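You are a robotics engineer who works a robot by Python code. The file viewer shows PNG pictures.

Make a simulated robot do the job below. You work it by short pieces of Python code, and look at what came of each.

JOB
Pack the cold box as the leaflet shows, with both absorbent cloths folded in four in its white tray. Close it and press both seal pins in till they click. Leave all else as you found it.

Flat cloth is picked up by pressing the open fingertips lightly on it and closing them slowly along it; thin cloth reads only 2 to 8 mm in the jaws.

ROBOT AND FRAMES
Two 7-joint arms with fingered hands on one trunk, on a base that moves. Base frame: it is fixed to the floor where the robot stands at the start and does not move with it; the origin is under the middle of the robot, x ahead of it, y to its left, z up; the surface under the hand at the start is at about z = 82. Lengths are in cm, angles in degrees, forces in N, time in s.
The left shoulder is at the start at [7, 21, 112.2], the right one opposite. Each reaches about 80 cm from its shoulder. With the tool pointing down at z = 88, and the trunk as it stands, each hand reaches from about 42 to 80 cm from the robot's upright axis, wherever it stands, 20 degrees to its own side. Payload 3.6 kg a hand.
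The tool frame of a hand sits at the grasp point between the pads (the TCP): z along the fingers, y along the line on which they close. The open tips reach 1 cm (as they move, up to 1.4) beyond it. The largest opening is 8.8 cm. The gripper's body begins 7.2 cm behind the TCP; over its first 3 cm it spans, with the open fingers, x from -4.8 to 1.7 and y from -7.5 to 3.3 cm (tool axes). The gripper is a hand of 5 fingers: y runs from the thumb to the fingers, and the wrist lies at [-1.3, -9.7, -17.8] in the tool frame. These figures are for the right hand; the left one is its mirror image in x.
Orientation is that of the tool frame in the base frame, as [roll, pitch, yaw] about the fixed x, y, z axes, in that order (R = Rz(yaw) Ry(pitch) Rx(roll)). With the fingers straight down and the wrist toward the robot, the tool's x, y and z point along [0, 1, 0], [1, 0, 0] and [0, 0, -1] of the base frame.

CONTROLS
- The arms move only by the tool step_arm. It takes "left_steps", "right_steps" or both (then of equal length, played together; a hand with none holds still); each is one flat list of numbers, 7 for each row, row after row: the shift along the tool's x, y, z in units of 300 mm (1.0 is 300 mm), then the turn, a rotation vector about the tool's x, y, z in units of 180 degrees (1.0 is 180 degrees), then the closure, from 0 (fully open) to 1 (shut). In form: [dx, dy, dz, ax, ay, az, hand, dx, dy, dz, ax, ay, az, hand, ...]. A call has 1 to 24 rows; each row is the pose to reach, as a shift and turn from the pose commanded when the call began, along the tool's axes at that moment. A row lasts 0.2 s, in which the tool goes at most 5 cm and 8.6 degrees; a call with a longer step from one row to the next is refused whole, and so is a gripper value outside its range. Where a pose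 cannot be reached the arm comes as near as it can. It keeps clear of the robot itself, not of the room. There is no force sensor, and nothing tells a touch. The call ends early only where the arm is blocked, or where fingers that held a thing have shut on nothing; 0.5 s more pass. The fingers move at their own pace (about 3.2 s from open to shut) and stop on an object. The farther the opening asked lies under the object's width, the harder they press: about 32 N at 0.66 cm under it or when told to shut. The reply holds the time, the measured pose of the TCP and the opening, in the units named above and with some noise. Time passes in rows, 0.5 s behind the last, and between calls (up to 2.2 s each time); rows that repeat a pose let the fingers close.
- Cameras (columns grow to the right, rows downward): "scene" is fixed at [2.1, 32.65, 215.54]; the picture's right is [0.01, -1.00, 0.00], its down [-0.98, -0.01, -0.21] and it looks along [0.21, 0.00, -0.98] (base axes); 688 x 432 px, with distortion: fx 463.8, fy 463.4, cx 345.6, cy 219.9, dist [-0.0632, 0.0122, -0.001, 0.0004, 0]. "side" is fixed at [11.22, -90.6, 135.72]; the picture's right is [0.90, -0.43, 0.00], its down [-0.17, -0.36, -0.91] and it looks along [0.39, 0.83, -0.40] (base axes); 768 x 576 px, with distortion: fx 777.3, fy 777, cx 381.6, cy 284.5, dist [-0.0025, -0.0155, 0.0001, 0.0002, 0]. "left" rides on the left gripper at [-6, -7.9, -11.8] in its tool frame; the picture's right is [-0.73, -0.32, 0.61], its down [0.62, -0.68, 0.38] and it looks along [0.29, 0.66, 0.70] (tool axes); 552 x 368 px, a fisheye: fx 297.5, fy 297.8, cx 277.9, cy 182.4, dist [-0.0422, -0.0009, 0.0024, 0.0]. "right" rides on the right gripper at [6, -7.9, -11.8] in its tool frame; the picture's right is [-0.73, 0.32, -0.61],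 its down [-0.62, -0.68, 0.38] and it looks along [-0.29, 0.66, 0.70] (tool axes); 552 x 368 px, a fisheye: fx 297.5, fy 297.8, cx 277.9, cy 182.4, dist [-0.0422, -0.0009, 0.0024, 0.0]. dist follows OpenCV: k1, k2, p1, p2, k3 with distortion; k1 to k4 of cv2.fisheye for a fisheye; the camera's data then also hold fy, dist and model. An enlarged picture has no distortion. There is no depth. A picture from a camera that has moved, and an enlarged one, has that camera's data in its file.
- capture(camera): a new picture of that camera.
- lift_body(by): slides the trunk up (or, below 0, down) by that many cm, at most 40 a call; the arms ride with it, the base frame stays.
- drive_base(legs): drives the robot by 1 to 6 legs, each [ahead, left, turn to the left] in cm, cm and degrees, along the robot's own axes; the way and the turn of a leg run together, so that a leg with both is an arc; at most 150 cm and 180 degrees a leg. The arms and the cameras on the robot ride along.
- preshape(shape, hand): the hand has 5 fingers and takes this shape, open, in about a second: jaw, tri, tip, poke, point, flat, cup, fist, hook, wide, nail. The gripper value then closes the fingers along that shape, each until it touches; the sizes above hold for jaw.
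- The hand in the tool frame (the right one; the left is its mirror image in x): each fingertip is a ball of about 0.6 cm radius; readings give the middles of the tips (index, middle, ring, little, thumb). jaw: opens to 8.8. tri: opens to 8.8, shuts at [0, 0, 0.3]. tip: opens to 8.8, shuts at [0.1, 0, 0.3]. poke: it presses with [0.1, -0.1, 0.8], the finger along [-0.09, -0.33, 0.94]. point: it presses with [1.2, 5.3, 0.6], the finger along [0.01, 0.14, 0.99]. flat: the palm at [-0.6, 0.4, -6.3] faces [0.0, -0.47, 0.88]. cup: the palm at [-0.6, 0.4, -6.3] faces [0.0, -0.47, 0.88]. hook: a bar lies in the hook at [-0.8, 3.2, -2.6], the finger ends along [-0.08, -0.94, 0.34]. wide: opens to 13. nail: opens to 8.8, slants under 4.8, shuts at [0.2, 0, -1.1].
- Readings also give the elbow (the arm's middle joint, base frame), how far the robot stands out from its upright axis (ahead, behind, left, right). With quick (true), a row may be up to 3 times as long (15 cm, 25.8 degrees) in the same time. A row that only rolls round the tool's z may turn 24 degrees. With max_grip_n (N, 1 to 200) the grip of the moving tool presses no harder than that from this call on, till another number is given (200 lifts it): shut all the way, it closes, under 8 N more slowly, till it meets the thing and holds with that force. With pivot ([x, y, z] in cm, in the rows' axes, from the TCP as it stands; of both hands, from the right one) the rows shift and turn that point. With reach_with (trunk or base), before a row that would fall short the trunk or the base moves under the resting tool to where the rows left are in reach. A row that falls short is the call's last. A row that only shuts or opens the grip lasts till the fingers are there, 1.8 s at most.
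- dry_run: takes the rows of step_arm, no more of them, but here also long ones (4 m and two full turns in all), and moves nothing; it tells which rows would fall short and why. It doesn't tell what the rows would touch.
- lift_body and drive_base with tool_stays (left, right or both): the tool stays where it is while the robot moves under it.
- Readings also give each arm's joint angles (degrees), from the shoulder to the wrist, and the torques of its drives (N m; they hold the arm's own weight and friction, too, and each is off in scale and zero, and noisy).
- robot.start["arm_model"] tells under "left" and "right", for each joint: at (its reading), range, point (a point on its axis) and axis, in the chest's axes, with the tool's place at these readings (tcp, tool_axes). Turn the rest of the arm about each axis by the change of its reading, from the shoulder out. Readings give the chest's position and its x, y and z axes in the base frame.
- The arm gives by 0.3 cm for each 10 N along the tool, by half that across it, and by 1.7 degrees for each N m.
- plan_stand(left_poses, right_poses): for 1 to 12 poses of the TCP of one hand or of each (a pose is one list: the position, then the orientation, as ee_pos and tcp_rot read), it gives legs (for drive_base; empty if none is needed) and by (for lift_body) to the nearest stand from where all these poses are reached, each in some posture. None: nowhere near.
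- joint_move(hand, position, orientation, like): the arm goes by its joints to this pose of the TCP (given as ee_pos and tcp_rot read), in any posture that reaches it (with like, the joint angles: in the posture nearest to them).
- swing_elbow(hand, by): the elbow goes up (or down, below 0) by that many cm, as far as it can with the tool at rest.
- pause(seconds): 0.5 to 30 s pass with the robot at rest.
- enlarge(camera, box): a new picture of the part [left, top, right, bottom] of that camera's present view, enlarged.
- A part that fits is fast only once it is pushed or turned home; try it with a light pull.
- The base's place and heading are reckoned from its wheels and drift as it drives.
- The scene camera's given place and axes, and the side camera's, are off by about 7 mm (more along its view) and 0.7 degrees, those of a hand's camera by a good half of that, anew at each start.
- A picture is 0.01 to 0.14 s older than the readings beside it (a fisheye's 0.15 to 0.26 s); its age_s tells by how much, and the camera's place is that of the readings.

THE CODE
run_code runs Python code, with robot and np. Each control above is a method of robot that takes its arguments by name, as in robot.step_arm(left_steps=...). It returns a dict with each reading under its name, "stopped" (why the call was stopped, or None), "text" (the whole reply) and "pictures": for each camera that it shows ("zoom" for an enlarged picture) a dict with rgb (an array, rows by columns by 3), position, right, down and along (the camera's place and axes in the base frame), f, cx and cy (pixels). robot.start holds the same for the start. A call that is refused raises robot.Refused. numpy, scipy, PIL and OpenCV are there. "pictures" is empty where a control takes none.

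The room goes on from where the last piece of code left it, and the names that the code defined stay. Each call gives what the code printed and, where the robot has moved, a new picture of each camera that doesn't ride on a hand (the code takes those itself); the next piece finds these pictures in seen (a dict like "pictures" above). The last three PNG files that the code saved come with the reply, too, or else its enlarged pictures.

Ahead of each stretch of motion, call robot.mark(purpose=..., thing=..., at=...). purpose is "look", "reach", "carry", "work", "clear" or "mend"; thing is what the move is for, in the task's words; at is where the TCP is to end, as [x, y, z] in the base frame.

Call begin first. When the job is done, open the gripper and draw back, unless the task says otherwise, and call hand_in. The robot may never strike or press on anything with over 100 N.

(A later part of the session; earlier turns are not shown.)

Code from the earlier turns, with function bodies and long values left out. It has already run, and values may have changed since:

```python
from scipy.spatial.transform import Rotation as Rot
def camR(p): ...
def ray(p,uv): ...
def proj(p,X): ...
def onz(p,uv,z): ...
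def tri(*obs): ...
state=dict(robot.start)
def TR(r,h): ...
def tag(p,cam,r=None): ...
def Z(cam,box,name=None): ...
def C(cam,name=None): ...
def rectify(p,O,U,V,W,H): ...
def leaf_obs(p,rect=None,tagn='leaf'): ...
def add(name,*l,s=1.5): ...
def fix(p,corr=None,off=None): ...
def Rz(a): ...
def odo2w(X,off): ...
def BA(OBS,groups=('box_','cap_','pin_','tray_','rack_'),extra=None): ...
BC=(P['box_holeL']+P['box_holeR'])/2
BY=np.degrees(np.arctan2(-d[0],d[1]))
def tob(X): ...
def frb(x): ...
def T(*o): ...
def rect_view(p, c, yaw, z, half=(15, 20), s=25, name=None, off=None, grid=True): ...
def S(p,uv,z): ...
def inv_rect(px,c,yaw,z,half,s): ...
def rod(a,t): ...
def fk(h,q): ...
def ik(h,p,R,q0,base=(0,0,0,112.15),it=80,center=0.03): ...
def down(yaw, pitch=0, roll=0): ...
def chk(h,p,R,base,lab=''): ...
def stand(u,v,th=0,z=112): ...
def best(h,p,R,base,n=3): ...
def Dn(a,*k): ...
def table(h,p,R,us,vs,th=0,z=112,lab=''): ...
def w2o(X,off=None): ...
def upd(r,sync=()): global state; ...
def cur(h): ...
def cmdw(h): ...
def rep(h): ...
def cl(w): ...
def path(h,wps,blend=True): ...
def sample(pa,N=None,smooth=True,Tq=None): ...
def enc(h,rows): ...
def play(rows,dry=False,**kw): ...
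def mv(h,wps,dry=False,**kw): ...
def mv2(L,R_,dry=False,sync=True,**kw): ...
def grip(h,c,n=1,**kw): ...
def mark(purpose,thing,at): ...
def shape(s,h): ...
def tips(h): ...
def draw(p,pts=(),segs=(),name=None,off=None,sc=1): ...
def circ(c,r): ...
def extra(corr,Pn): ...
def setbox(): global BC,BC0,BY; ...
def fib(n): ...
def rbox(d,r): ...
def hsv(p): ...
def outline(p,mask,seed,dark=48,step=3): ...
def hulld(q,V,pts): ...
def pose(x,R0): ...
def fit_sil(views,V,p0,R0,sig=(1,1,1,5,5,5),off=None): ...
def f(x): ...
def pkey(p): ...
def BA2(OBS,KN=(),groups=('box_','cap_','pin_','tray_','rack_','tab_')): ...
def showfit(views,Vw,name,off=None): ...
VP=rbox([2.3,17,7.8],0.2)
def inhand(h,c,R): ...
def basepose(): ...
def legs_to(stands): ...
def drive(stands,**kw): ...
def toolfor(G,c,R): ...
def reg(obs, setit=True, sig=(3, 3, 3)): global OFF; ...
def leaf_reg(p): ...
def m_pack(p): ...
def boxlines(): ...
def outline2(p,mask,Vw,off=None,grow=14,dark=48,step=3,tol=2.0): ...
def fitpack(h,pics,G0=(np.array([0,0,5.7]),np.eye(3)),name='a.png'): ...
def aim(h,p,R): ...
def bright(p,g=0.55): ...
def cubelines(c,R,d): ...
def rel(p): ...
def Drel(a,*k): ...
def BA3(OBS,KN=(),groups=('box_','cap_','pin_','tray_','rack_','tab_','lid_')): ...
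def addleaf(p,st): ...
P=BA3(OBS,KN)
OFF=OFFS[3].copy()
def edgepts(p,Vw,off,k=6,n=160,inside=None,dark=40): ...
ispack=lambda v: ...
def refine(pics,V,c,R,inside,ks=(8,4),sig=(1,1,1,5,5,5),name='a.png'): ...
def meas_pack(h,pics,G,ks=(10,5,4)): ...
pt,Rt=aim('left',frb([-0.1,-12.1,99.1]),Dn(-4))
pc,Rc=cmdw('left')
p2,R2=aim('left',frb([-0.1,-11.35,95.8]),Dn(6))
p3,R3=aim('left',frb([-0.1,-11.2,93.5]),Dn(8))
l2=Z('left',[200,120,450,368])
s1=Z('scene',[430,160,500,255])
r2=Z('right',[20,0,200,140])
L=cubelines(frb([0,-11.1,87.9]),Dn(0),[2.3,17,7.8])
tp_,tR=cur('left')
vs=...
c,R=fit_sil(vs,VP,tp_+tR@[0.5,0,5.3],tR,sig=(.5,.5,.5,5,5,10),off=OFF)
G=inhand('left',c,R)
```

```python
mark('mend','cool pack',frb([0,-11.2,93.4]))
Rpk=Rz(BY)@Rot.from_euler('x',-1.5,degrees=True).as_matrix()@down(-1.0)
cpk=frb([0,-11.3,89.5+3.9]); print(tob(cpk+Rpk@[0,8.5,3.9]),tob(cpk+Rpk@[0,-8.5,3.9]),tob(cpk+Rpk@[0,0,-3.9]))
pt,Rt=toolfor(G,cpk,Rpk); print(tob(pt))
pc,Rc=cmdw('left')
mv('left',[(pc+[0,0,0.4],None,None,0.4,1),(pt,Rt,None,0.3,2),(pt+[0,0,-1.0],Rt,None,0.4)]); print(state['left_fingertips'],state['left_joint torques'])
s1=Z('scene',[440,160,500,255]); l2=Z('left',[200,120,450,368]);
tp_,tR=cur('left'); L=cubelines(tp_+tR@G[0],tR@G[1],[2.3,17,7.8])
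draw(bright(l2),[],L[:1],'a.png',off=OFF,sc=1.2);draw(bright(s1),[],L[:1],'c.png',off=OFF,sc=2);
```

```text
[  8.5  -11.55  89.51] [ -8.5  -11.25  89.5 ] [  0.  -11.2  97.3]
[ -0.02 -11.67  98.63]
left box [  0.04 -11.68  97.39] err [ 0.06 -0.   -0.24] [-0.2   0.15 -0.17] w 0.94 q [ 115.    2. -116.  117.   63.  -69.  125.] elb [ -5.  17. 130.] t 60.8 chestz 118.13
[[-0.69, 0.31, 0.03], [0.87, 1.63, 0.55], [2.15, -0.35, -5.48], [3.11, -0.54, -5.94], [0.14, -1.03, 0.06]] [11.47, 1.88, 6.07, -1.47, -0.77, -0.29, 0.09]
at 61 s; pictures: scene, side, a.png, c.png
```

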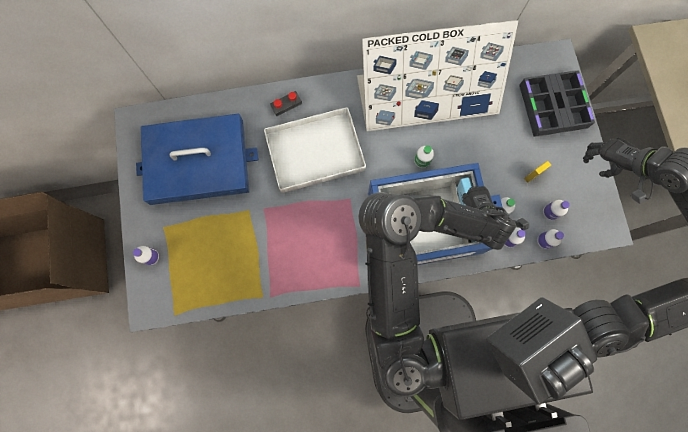

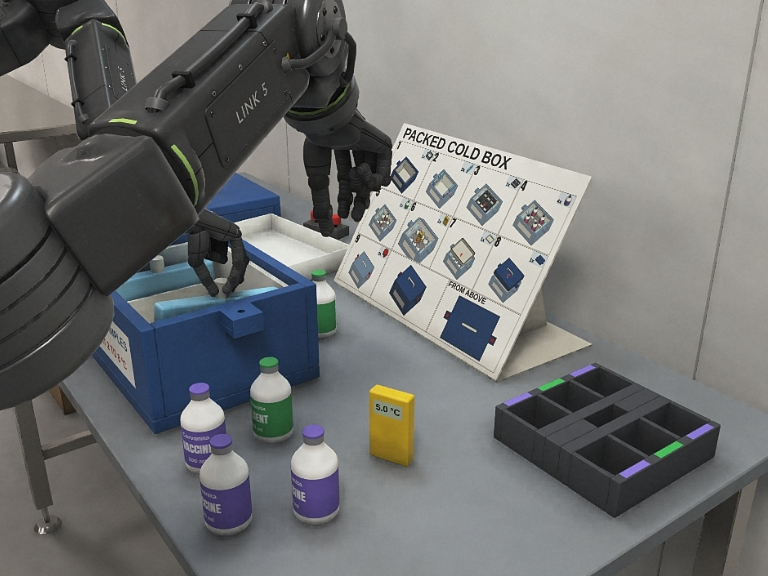

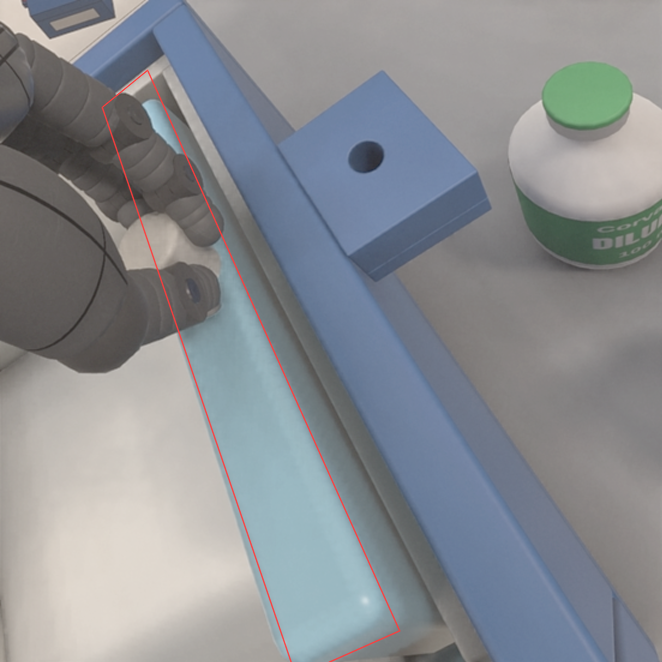

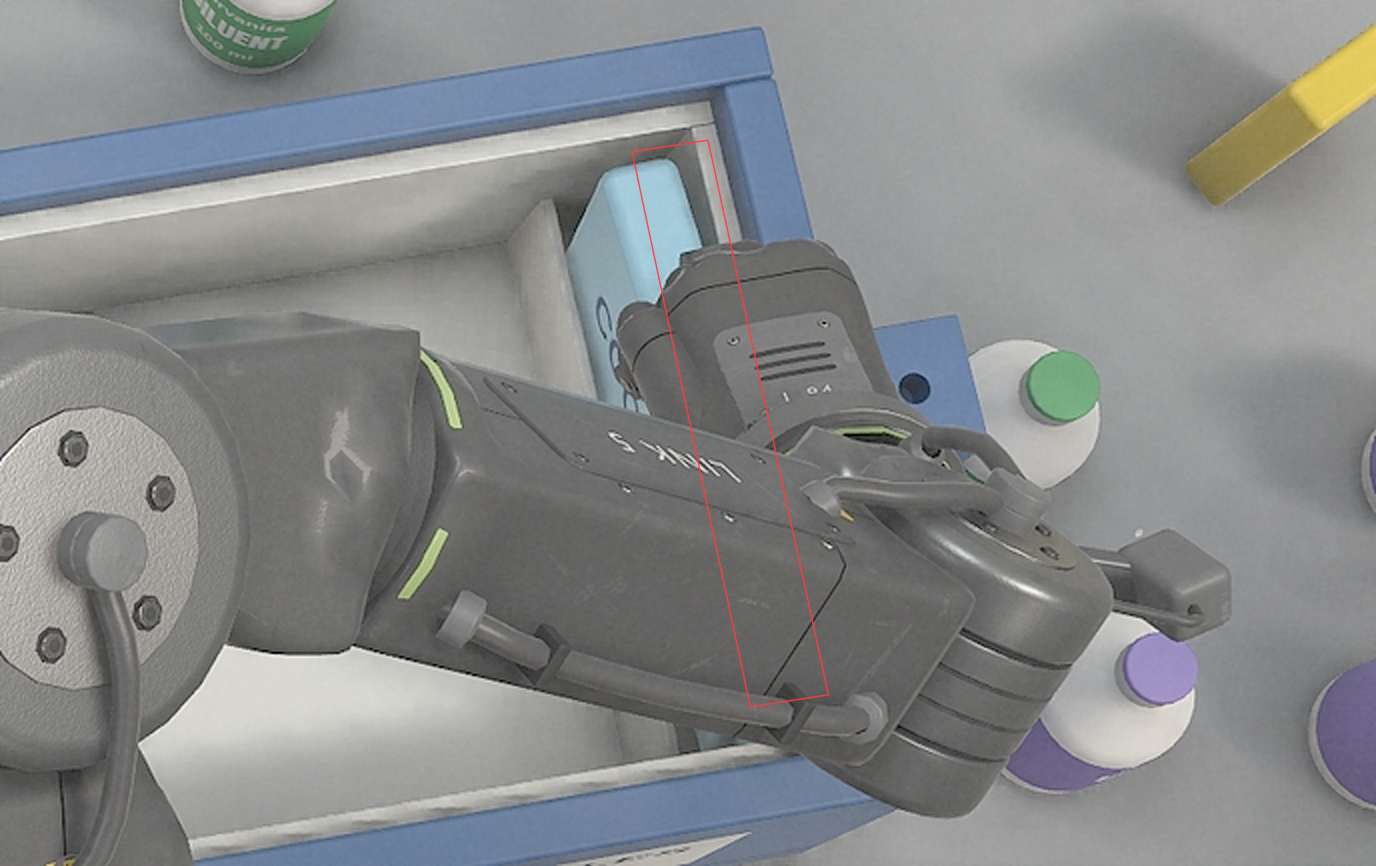

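```python
mark('carry','cool pack',frb([0,-11.2,93.6]))
pc,Rc=cmdw('left')
R2=Rz(4)@Rc
mv('left',[(frb([0.05,-11.5,95.8]),None,None,0.7),(frb([0.05,-11.2,95.0]),R2,None,0.5),(frb([0.05,-11.15,93.9]),R2,None,0.5)]); print(state['left_fingertips'],state['left_joint torques'])
l2=Z('left',[200,120,450,368]); s1=Z('scene',[430,160,500,255]); r2=Z('right',[20,0,200,140])
L=cubelines(frb([0,-11.1,87.9]),Dn(0),[2.3,17,7.8])
draw(bright(l2),[],L[:1],'a.png',off=OFF,sc=1.2);draw(bright(s1),[],L[:1],'c.png',off=OFF,sc=1.4);draw(bright(r2),[],L[:1],'b.png',off=OFF,sc=1.2);
```

```text
left box [ -0.03 -11.36  93.7 ] err [-0.04 -0.22 -0.2 ] [-0.21  0.14 -0.47] w 0.97 q [ 111.   -1. -120.  115.   59.  -70.  132.] elb [ -5.  15. 128.] t 62.8 chestz 118.21
[[-0.57, -0.08, -0.11], [1.02, 1.52, 0.35], [2.15, -0.35, -5.48], [3.11, -0.54, -5.94], [0.24, -0.99, 0.24]] [10.64, 3.28, 3.36, -1.01, -0.2, -0.97, 0.02]
at 63 s; pictures: scene, side, a.png, c.png, b.png
```

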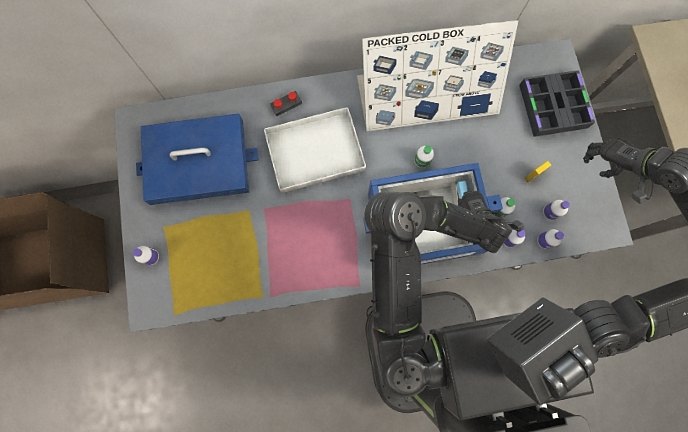

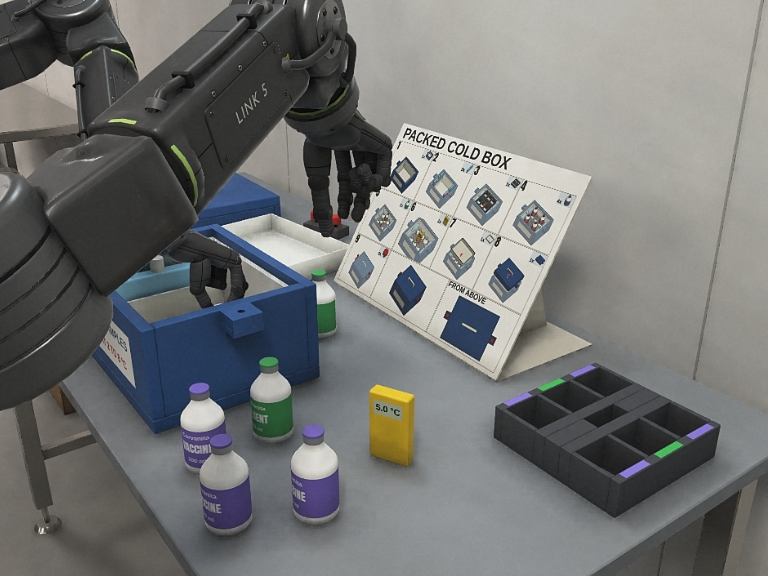

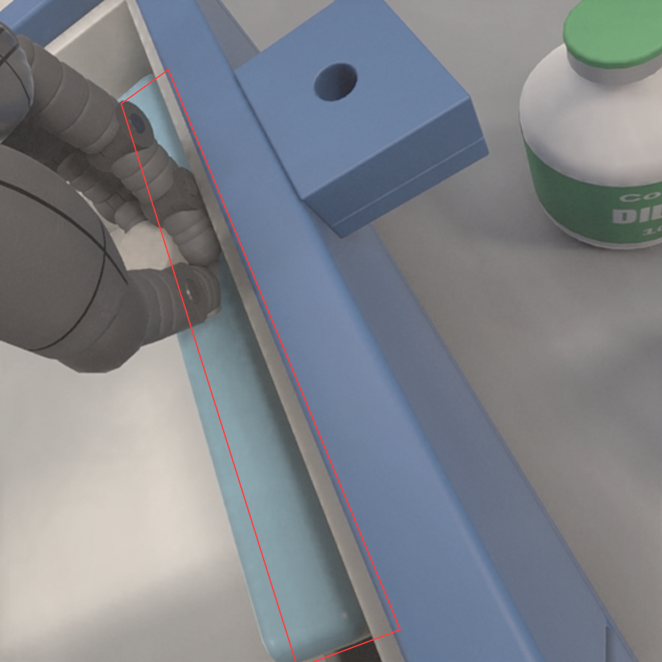

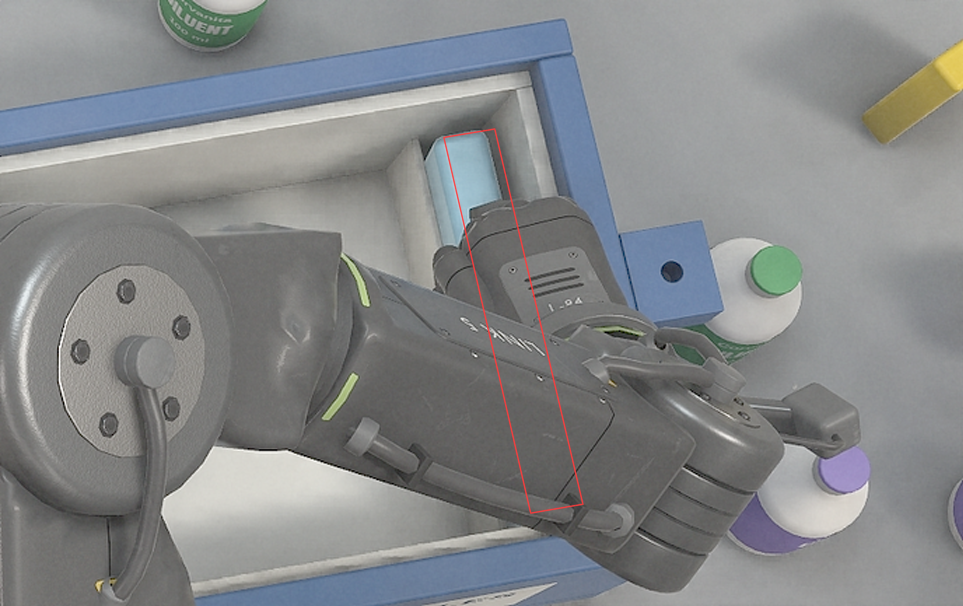

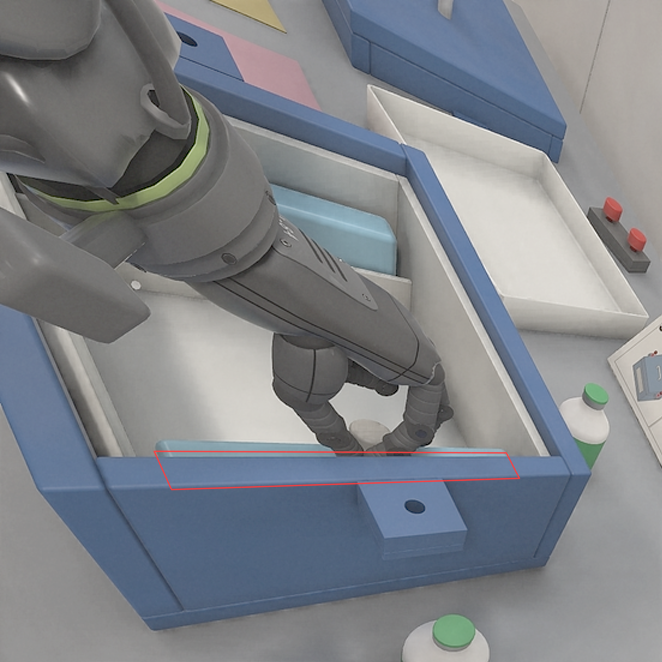

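```python
home=rel([44,30,108]); mark('clear','cool pack',home)
pc,Rc=cmdw('left')
mv('left',[(pc+Rz(BY)@[0,-0.05,-0.2],None,cl(3.4),0.5,1)]); grip('left',cl(3.4))
w=[(pc+Rz(BY)@[0,0.2,4],None,None,1.5),(pc+Rz(BY)@[0,2.5,10],None,None,3),(home,Drel(0),None,4)]
mv('left',w)
a1=Z('scene',[360,160,510,280],'a.png'); r2=Z('right',[0,0,200,160],'b.png')
print(tob(S(a1,(115,228),96.13)),tob(S(a1,(558.5,153.5),96.13)))
```

```text
left box [ -0.04 -11.34  93.49] err [-0.07 -0.15 -0.21] [-0.24  0.23 -0.28] w 1.48 q [ 110.   -1. -120.  115.   59.  -70.  132.] elb [ -5.  15. 128.] t 63.6 chestz 118.21
left box [  0.02 -11.23  93.43] err [-0.03 -0.04 -0.27] [-0.26  0.33 -0.29] w 3.6 q [ 110.   -1. -120.  115.   59.  -70.  132.] elb [ -5.  15. 128.] t 64.5 chestz 118.21
left box [  3.06  26.56 107.68] err [ 0.15  0.01 -0.32] [-0.37  0.34 -0.  ] w 3.56 q [ 138.   79. -126.  130.   75.  -70.   53.] elb [-27.  48. 123.] t 68.8 chestz 118.24
[-0.   16.8  96.13] [  0.02 -16.83  96.13]
at 69 s; pictures: scene, side, a.png, b.png
```

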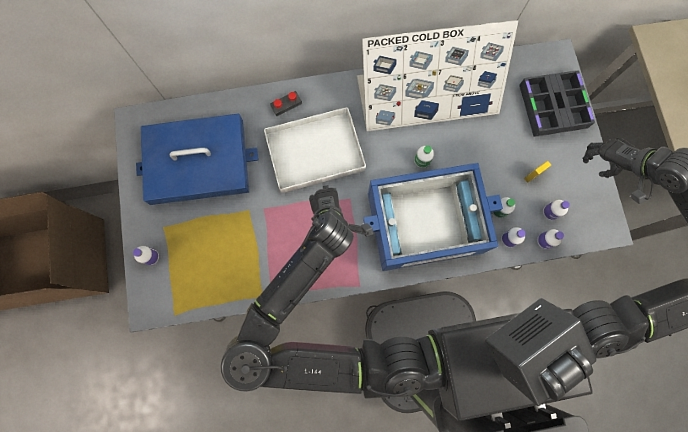

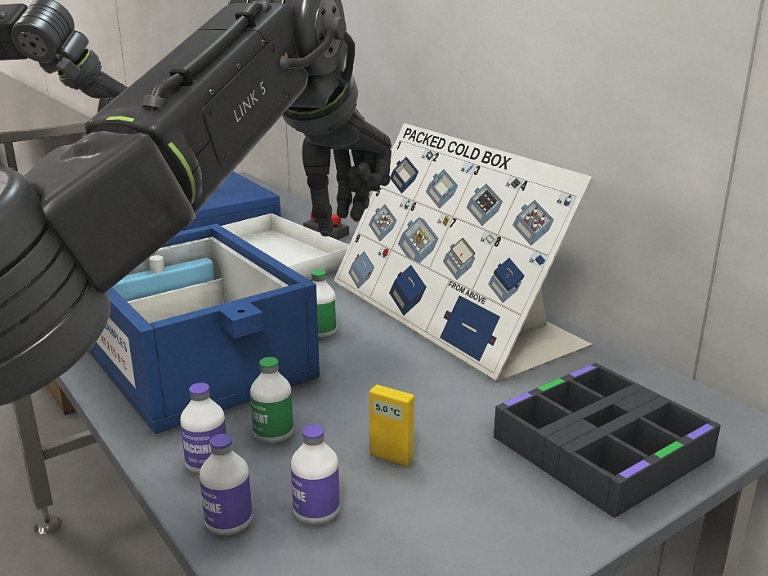

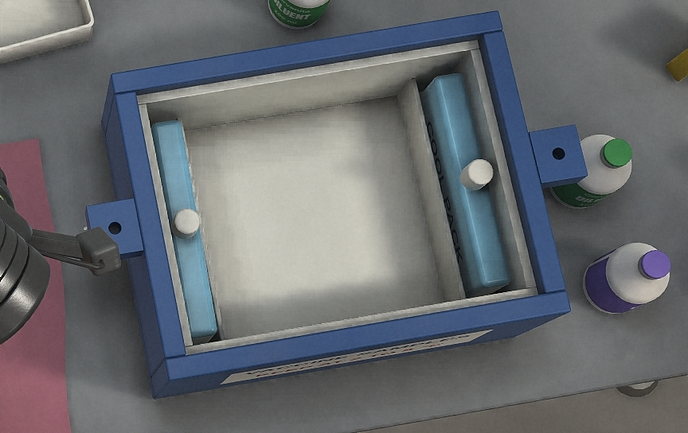

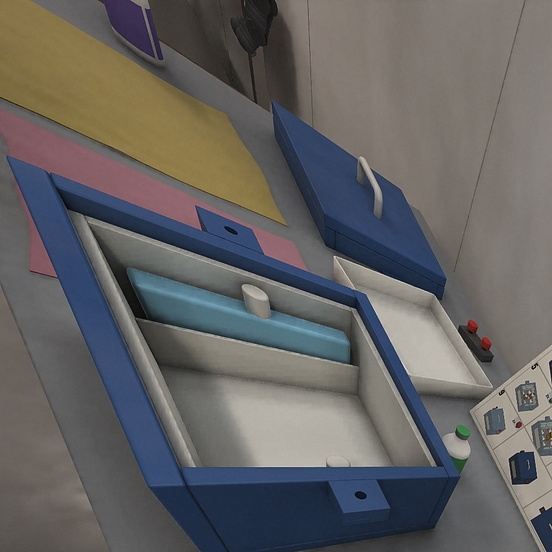

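```python
def T(*o): return tri(*[(fix(p,off=OFF),uv) for p,uv in o])
for o in(((a1,(480,172)),(r2,(338,461))),((a1,(187,221)),(r2,(252,290)))): X,e=T(*o); print(tob(X),e)
rk=np.array([P['rack_'+k] for k in 'abcd']); RC=rk.mean(0)+Rz(BY)@[0,0.1,0]; RY=BY+0.0; print(tob(RC))
mark('reach','rack',np.r_[RC[:2],85.1])
r=drive([(-28,-23,0)])
r1=Z('right',[60,0,330,190],'a.png'); l1=Z('left',[200,0,480,200],'b.png')
o=leaf_reg(r1); o2=leaf_reg(l1); reg(o,setit=False); reg(o2,setit=False)
```

```text
[  0.01 -11.39  94.15] [0.03 0.03]
[-0.1  11.19 94.16] [0.08 0.08]
[ 30.11 -48.24  86.5 ]
legs [[ 13.31 -19.78   0.31]]
base [-28.63 -22.45] 0.08995365864989147 [50.0, 27.0, 58.0, 58.0]
left box [ 15.99   7.24 107.65] err [0. 0. 0.] [0. 0. 0.] w 3.56 q [ 138.   79. -126.  131.   75.  -70.   53.] elb [-14.  29. 123.] t 71.3 chestz 118.24
right box [ 14.87 -55.99 113.06] err [0. 0. 0.] [0. 0. 0.] w 3.38 q [ 144.   87. -121.  117.  102.  -72.    2.] elb [-17. -74. 120.] t 71.3 chestz 118.24
leaf 376 15
leaf 354 14
OFF [-0.45 -0.4  -0.33] nuis [ 0.   -0.   -0.    0.02 -0.01  0.02] res [0.1 0.  0.1 0.1 0.2 0.1 0.  0.1 0.1 0.1 0.1 0.  0.1 0.1 0. ]
OFF [-0.6  -0.4  -0.26] nuis [ 0.02  0.01  0.02 -0.06  0.03  0.04] res [0.4 0.3 0.2 0.1 0.3 0.2 0.1 0.1 0.3 0.2 0.1 0.1 0.4 0.3]
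at 71 s; pictures: scene, side, a.png, b.png
```

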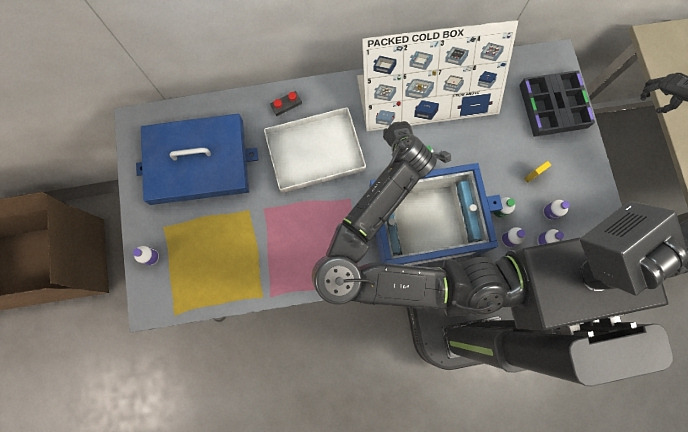

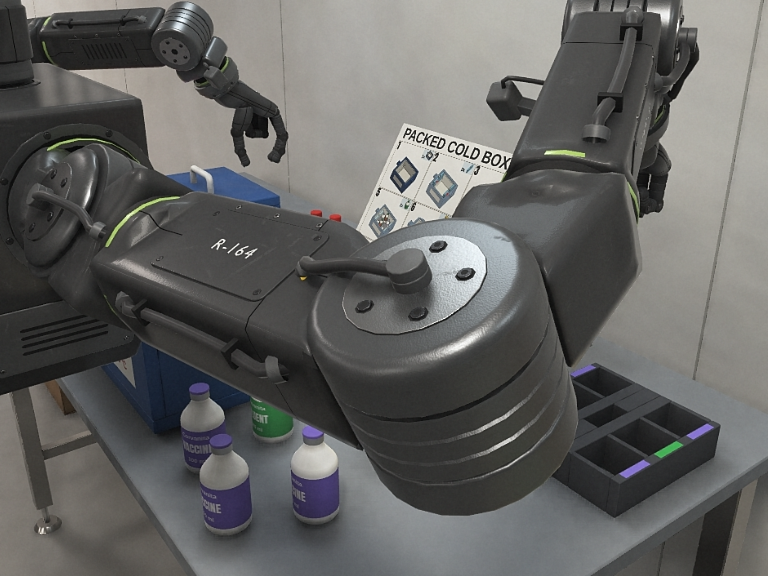

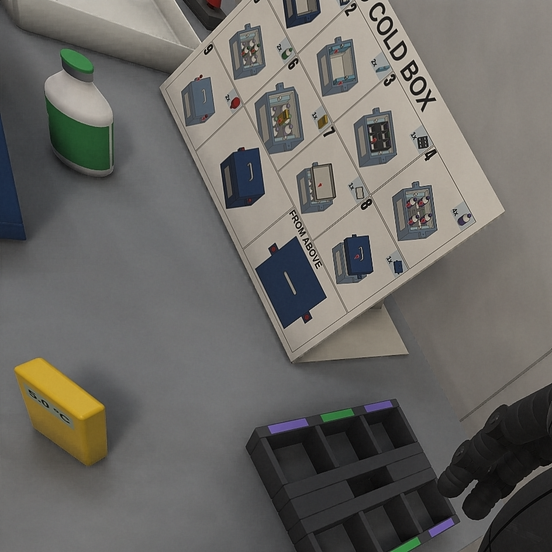

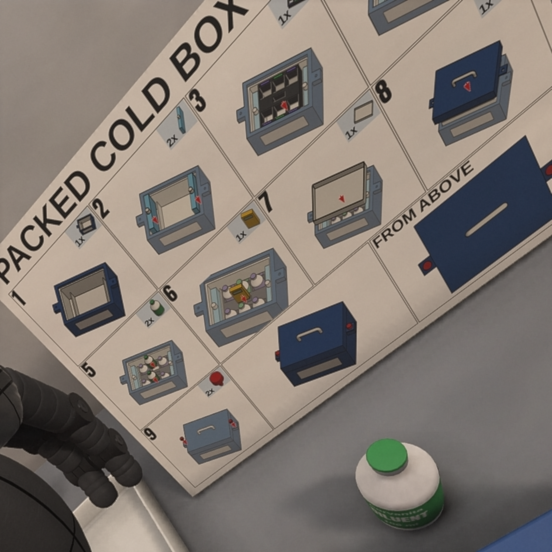

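```python
reg(o)
w=[(np.r_[RC[:2],91],Dn(90),cl(7.3),3.5)]
mv('right',w,dry=True); mv('right',w)
def racklines(c,R):
    f=lambda L:np.array(L,float)@R.T+c
    L=[f([[9,9,0],[9,-9,0],[-9,-9,0],[-9,9,0],[9,9,0]]),f([[2.7,1.08,0],[2.7,-1.08,0],[-2.7,-1.08,0],[-2.7,1.08,0],[2.7,1.08,0]])]
    for a in(-5.78,0,5.78):
        for b in(-5.25,5.25): L.append(f([[a+x*2.62,b+y*2.62,0] for x,y in((1,1),(1,-1),(-1,-1),(-1,1),(1,1))]))
    return L
r1=Z('right',[100,60,400,368]); draw(bright(r1,.5),odo2w(tips('right'),OFF),racklines(RC,Rz(RY)),'a.png',off=OFF,sc=1.6); print(state['right_fingertips'])
```

```text
OFF [-0.45 -0.4  -0.33] nuis [ 0.   -0.   -0.    0.02 -0.01  0.02] res [0.1 0.  0.1 0.1 0.2 0.1 0.  0.1 0.1 0.1 0.1 0.  0.1 0.1 0. ]
9 rows; every row is in reach
right fingertips at the last pose, as now bent (base frame): [[67.3, -30.4, 90.7], [68.8, -30.2, 90.7], [70.6, -32.7, 95.7], [71.5, -32.6, 96.2], [68.8, -34.9, 90.7]]
right box [ 30.12 -48.19  90.97] err [-0.    0.05 -0.03] [ 0.2   0.04 -0.13] w 7.42 q [  91.   42. -113.   59.  142.  -67.  -90.] elb [  4. -62. 118.] t 73.9 chestz 118.19
[[0.71, 4.24, 0.28], [-0.83, 4.18, 0.35], [-2.1, -0.58, -4.75], [-2.98, -0.71, -5.19], [0.01, -4.28, 0.3]]
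at 74 s; pictures: scene, side, a.png
```

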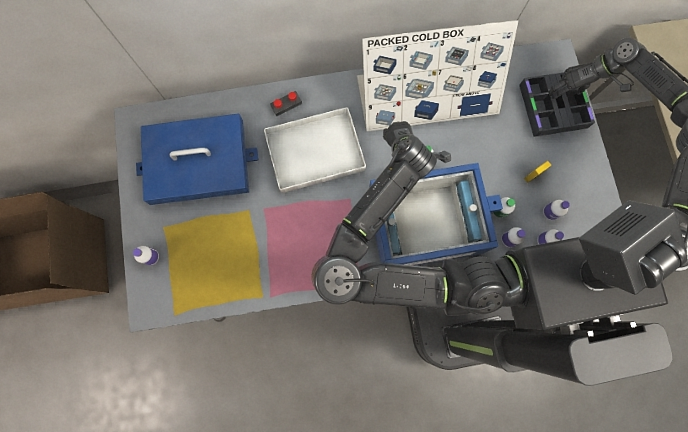

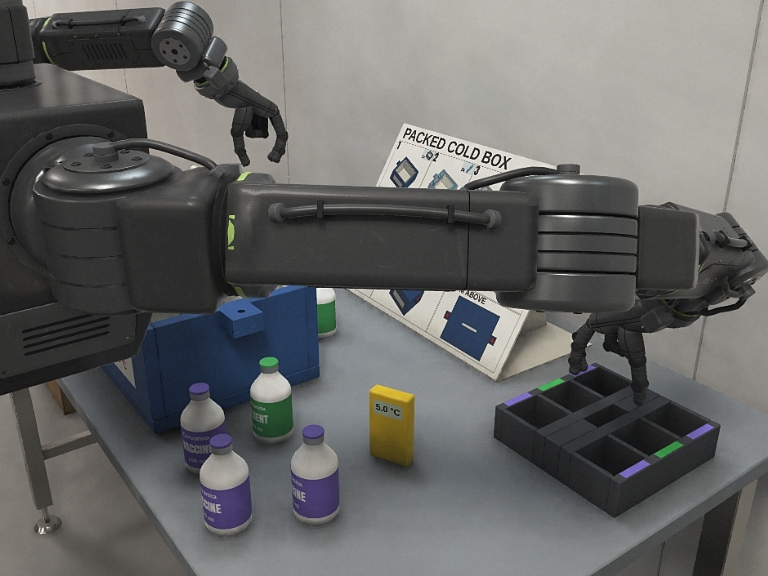

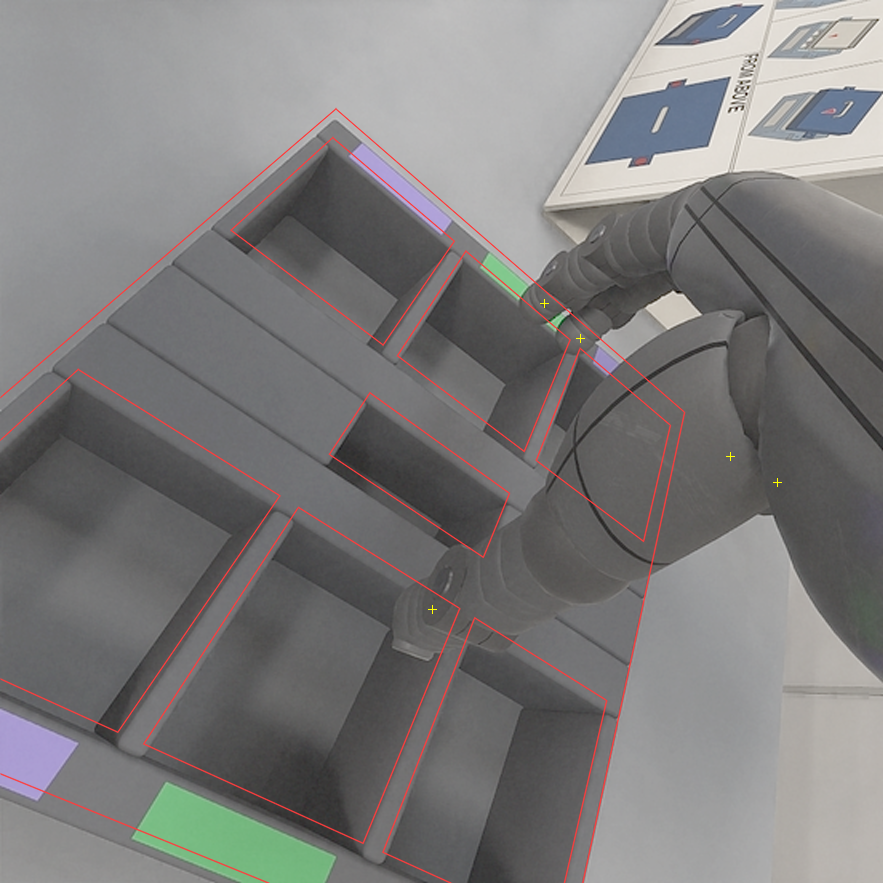

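```python
pt,Rt=aim('right',frb([30.1,-48.45,85.1]),Dn(90))
mv('right',[(pt+[0,0,3],Rt,None,1.5),(pt,Rt,None,1.2)])
grip('right',1.0,max_grip_n=22); print(state['right_fingertips'])
r1=Z('right',[100,60,400,368]); draw(bright(r1,.5),[],racklines(frb([30.1,-48.45,86.5]),Rz(RY)),'a.png',off=OFF,sc=1.6); Z('side',[470,300,740,540],'b.png');
```

```text
right box [ 30.19 -48.5   85.13] err [0.1  0.01 0.  ] [-0.12  0.08 -0.27] w 7.42 q [  83.   39. -110.   52.  142.  -65.  -96.] elb [  5. -60. 114.] t 75.5 chestz 118.19
right box [ 30.2  -48.52  85.11] err [ 0.11  0.   -0.02] [-0.12  0.08 -0.27] w 3.82 q [  83.   39. -110.   52.  142.  -65.  -96.] elb [  5. -60. 114.] t 77.5 chestz 118.19
[[0.77, 2.47, 0.32], [-0.82, 2.48, 0.28], [-2.07, -0.57, -5.14], [-3.01, -0.68, -5.55], [-0.01, -2.9, 0.23]]
at 78 s; pictures: scene, side, a.png, b.png
```

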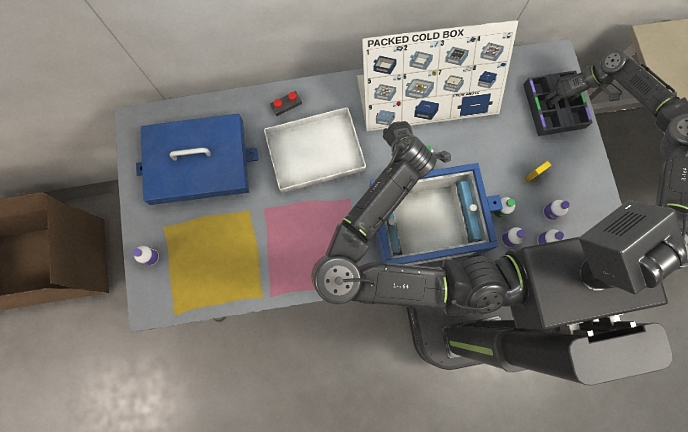

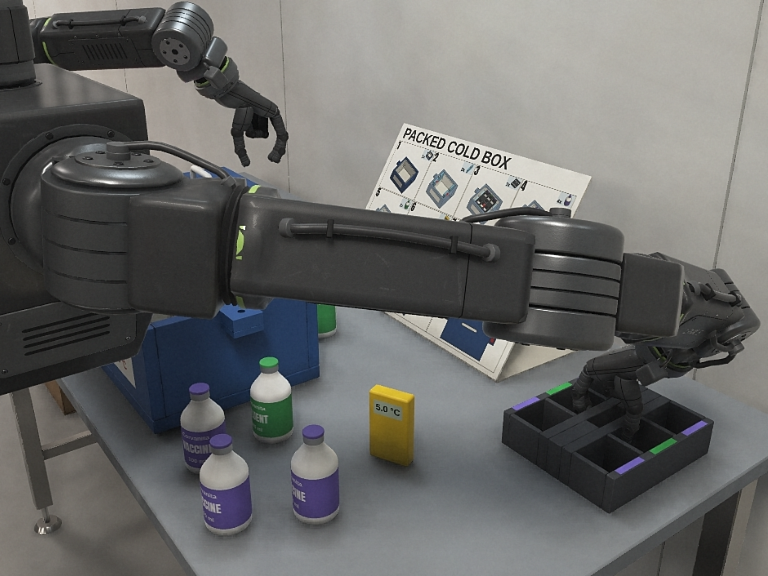

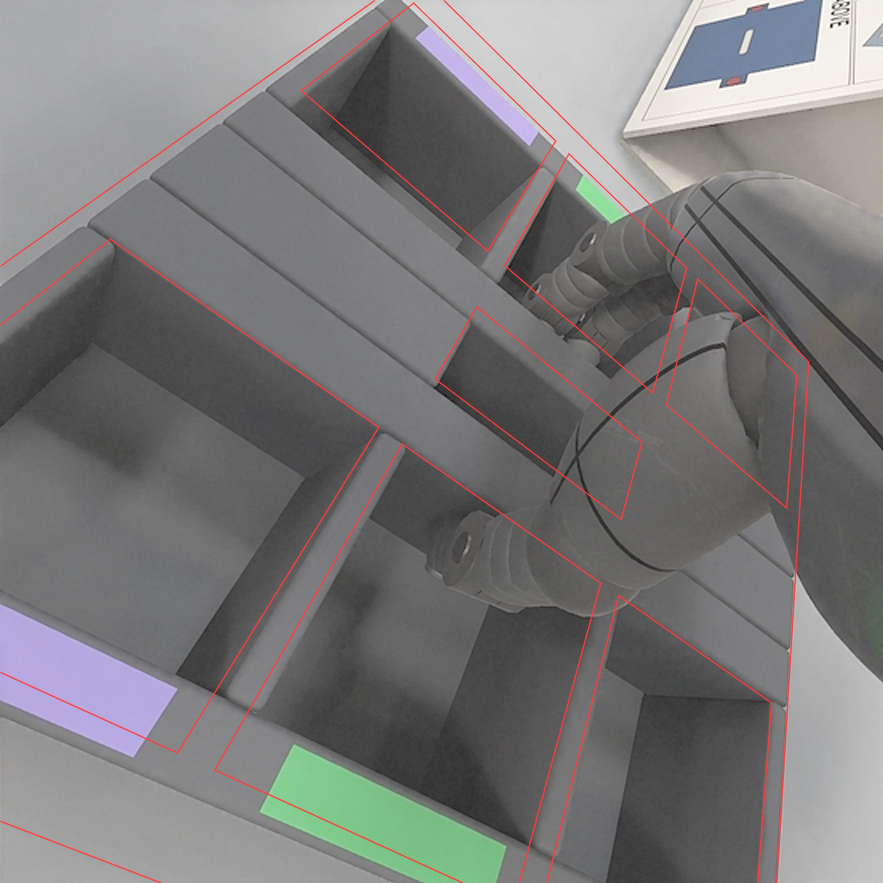

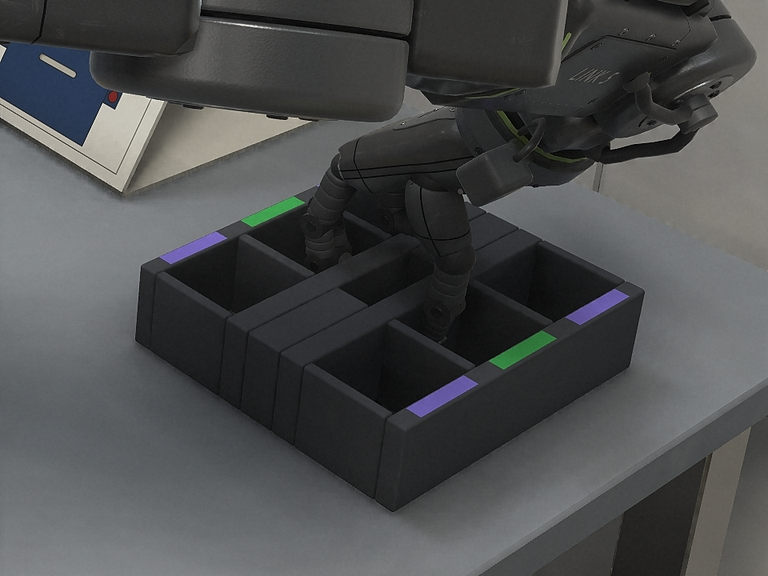

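```python
mark('carry','rack',frb([0,0,87.3]))
pc,Rc=cmdw('right')
w=[(pc+[0,0,2.5],None,None,1.2),(frb([27,-47,96]),Dn(78),None,3),(rel([44,-8,102.5]),Dn(0),None,3)]
r=mv('right',w,dry=True)
if 'every row is in reach' in r['text']:
    mv('right',w,max_grip_n=14); print(state['right_fingertips'])
r1=Z('right',[60,60,400,368],'a.png')
```

```text
17 rows; every row is in reach
right fingertips at the last pose, as now bent (base frame): [[53.2, -16.5, 102.2], [53.5, -18.1, 102.2], [50.7, -19.9, 107.6], [50.7, -20.8, 108.1], [48.0, -18.3, 102.3]]
right box [ 15.75 -30.44 102.45] err [ 0.1   0.02 -0.05] [-0.12  0.08  0.17] w 3.02 q [ 121.   35. -118.  133.   64.  -71.  103.] elb [  3. -59. 131.] t 82.1 chestz 118.23
[[0.69, 2.04, 0.24], [-0.82, 2.06, 0.3], [-2.11, -0.44, -5.45], [-3.12, -0.43, -5.89], [-0.04, -2.29, 0.17]]
at 82 s; pictures: scene, side, a.png
```

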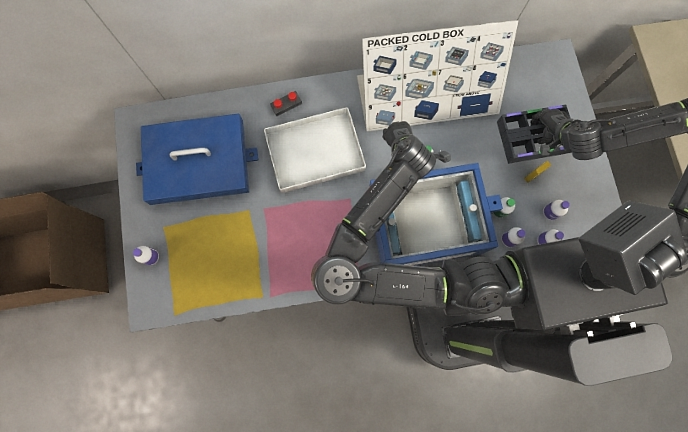

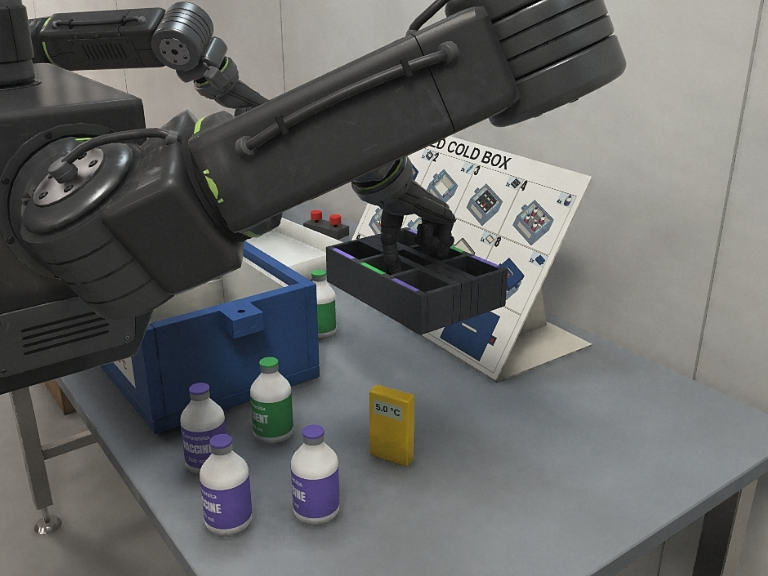

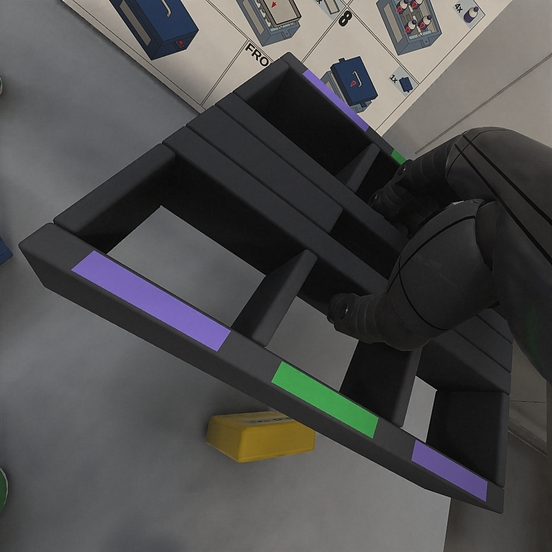

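```python
s1=Z('scene',[485,95,585,175]); d1=Z('side',[310,200,520,350],'b.png')
tp_,tR=cur('right'); rect_view(bright(s1),tp_,BY,tp_[2]+1.4,half=(11,12),s=40,name='a.png');
```

```text
at 82 s; pictures: b.png, a.png
```

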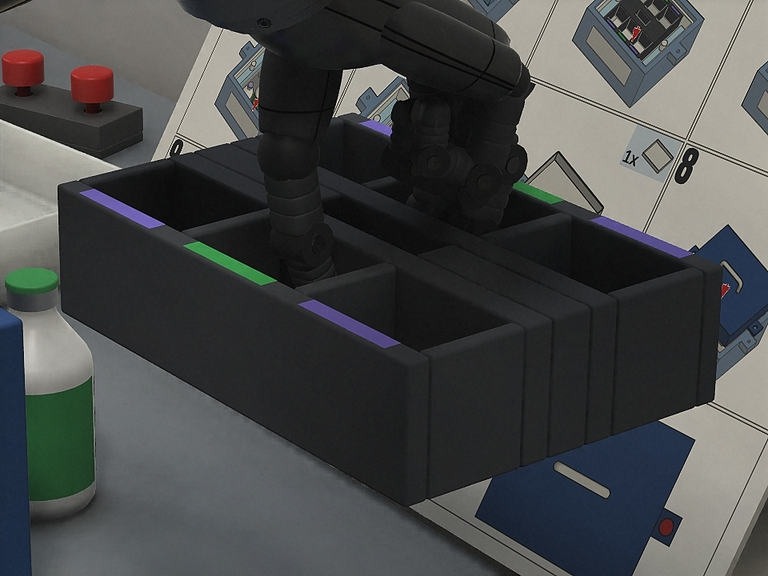

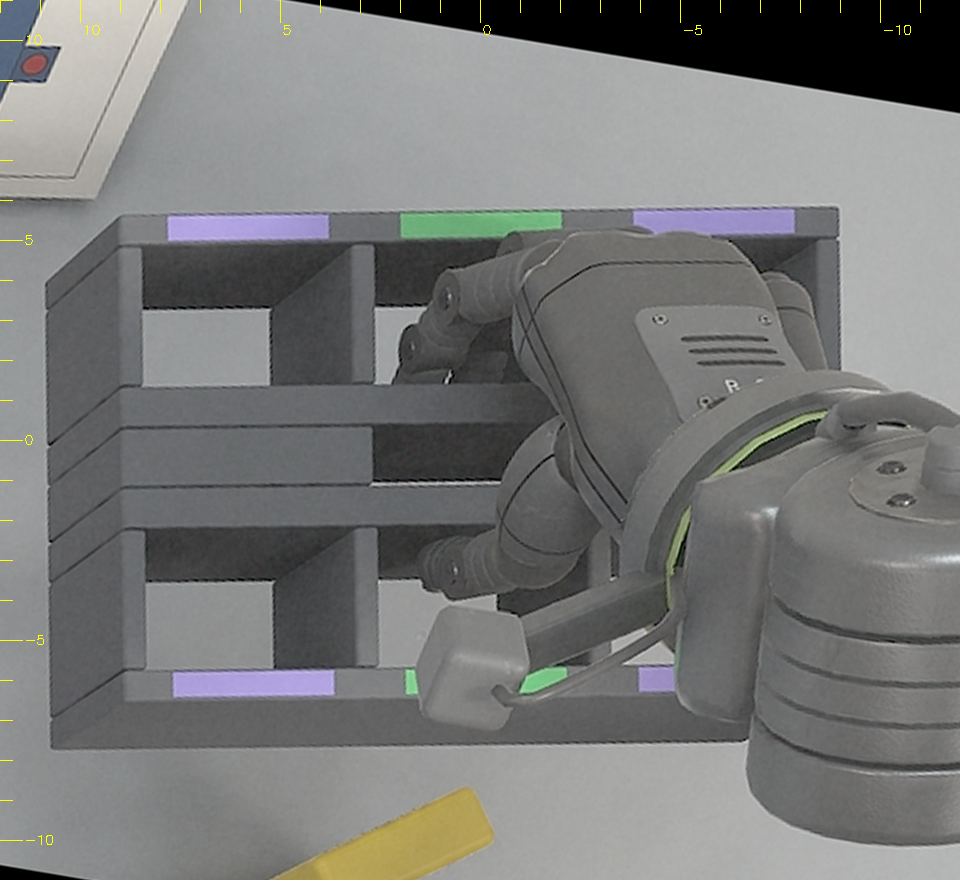

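```python
mv('right',[(rel([42,3,102]),Dn(0),None,2.5)],max_grip_n=7); print(state['right_fingertips'])
r1=Z('right',[60,60,400,368],'a.png')
```

```text
right box [ 13.69 -19.4  101.95] err [ 0.05  0.04 -0.05] [0.1  0.02 0.07] w 3.2 q [ 124.   10. -116.  123.   72.  -70.  117.] elb [  6. -46. 134.] t 83.9 chestz 118.24
[[0.72, 2.02, 0.35], [-0.68, 2.19, 0.29], [-2.11, -0.44, -5.45], [-3.12, -0.43, -5.89], [-0.01, -2.47, 0.31]]
at 84 s; pictures: scene, side, a.png
```

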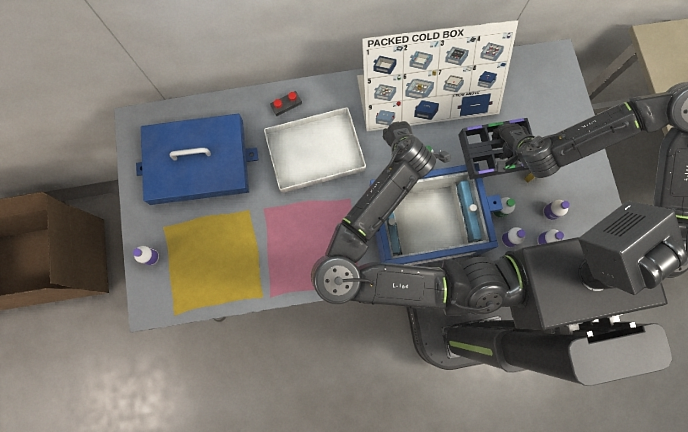

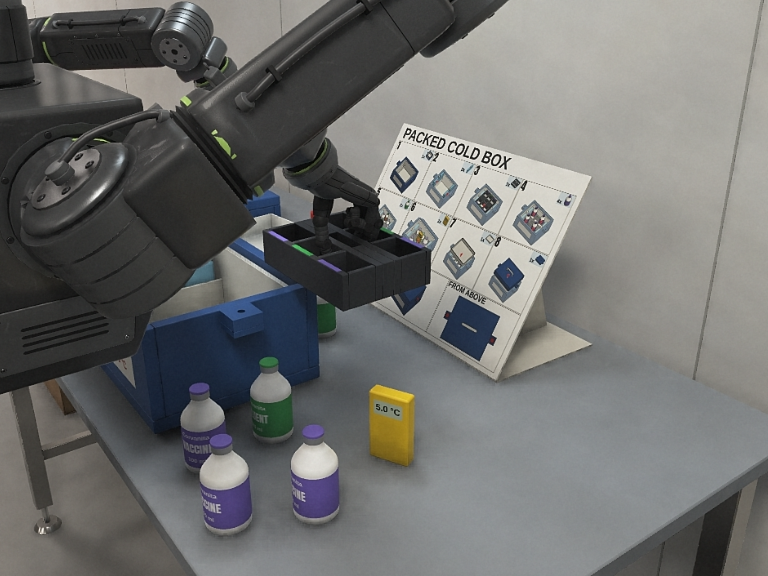

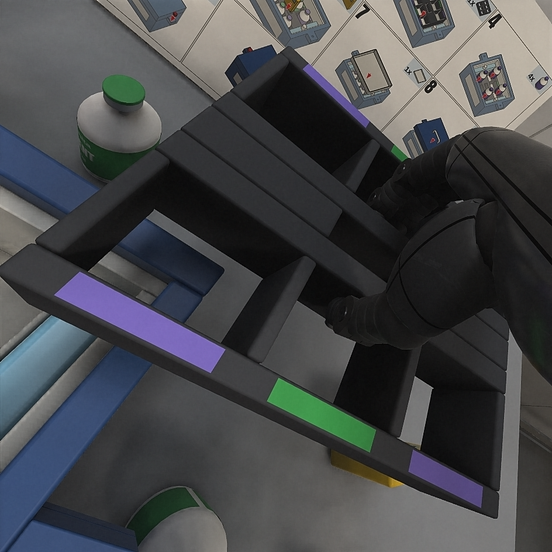

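```python
r=drive([(-42.5,-2.5,0)])
r1=Z('right',[190,0,420,150]); l1=Z('left',[220,0,520,170]); o=leaf_reg(r1); o2=leaf_reg(l1); reg(o2,setit=False); reg(o)
r2=Z('right',[60,60,400,368]); draw(bright(r2),[],boxlines(),'a.png',off=OFF,sc=1.5)
s1=Z('scene',[380,160,500,270]); tp_,tR=cur('right'); rect_view(bright(s1),BC,BY,tp_[2]+1.4,half=(11,12),s=40,name='b.png');
```

```text
legs [[-14.13  19.99  -0.07]]
base [-42.17  -2.21] 0.3670458200826534 [50.0, 27.0, 58.0, 31.0]
left box [  2.37  27.13 107.6 ] err [0. 0. 0.] [0. 0. 0.] w 3.56 q [ 138.   79. -126.  131.   75.  -70.   53.] elb [-28.  49. 123.] t 86.5 chestz 118.24
right box [ -0.29   0.44 101.9 ] err [0. 0. 0.] [0. 0. 0.] w 3.35 q [ 124.   10. -116.  123.   72.  -70.  117.] elb [ -8. -26. 134.] t 86.5 chestz 118.24
leaf 360 11
leaf 247 13
OFF [-0.86 -0.25 -0.19] nuis [ 0.    0.    0.   -0.01  0.    0.01] res [0.1 0.1 0.1 0.1 0.1 0.  0.  0.  0.  0.1 0.  0.  0. ]
OFF [-0.88 -0.2  -0.21] nuis [ 0.01 -0.01 -0.02  0.05  0.07  0.01] res [0.2 0.1 0.1 0.1 0.1 0.  0.2 0.1 0.2 0.3 0.3]
at 86 s; pictures: scene, side, a.png, b.png
```

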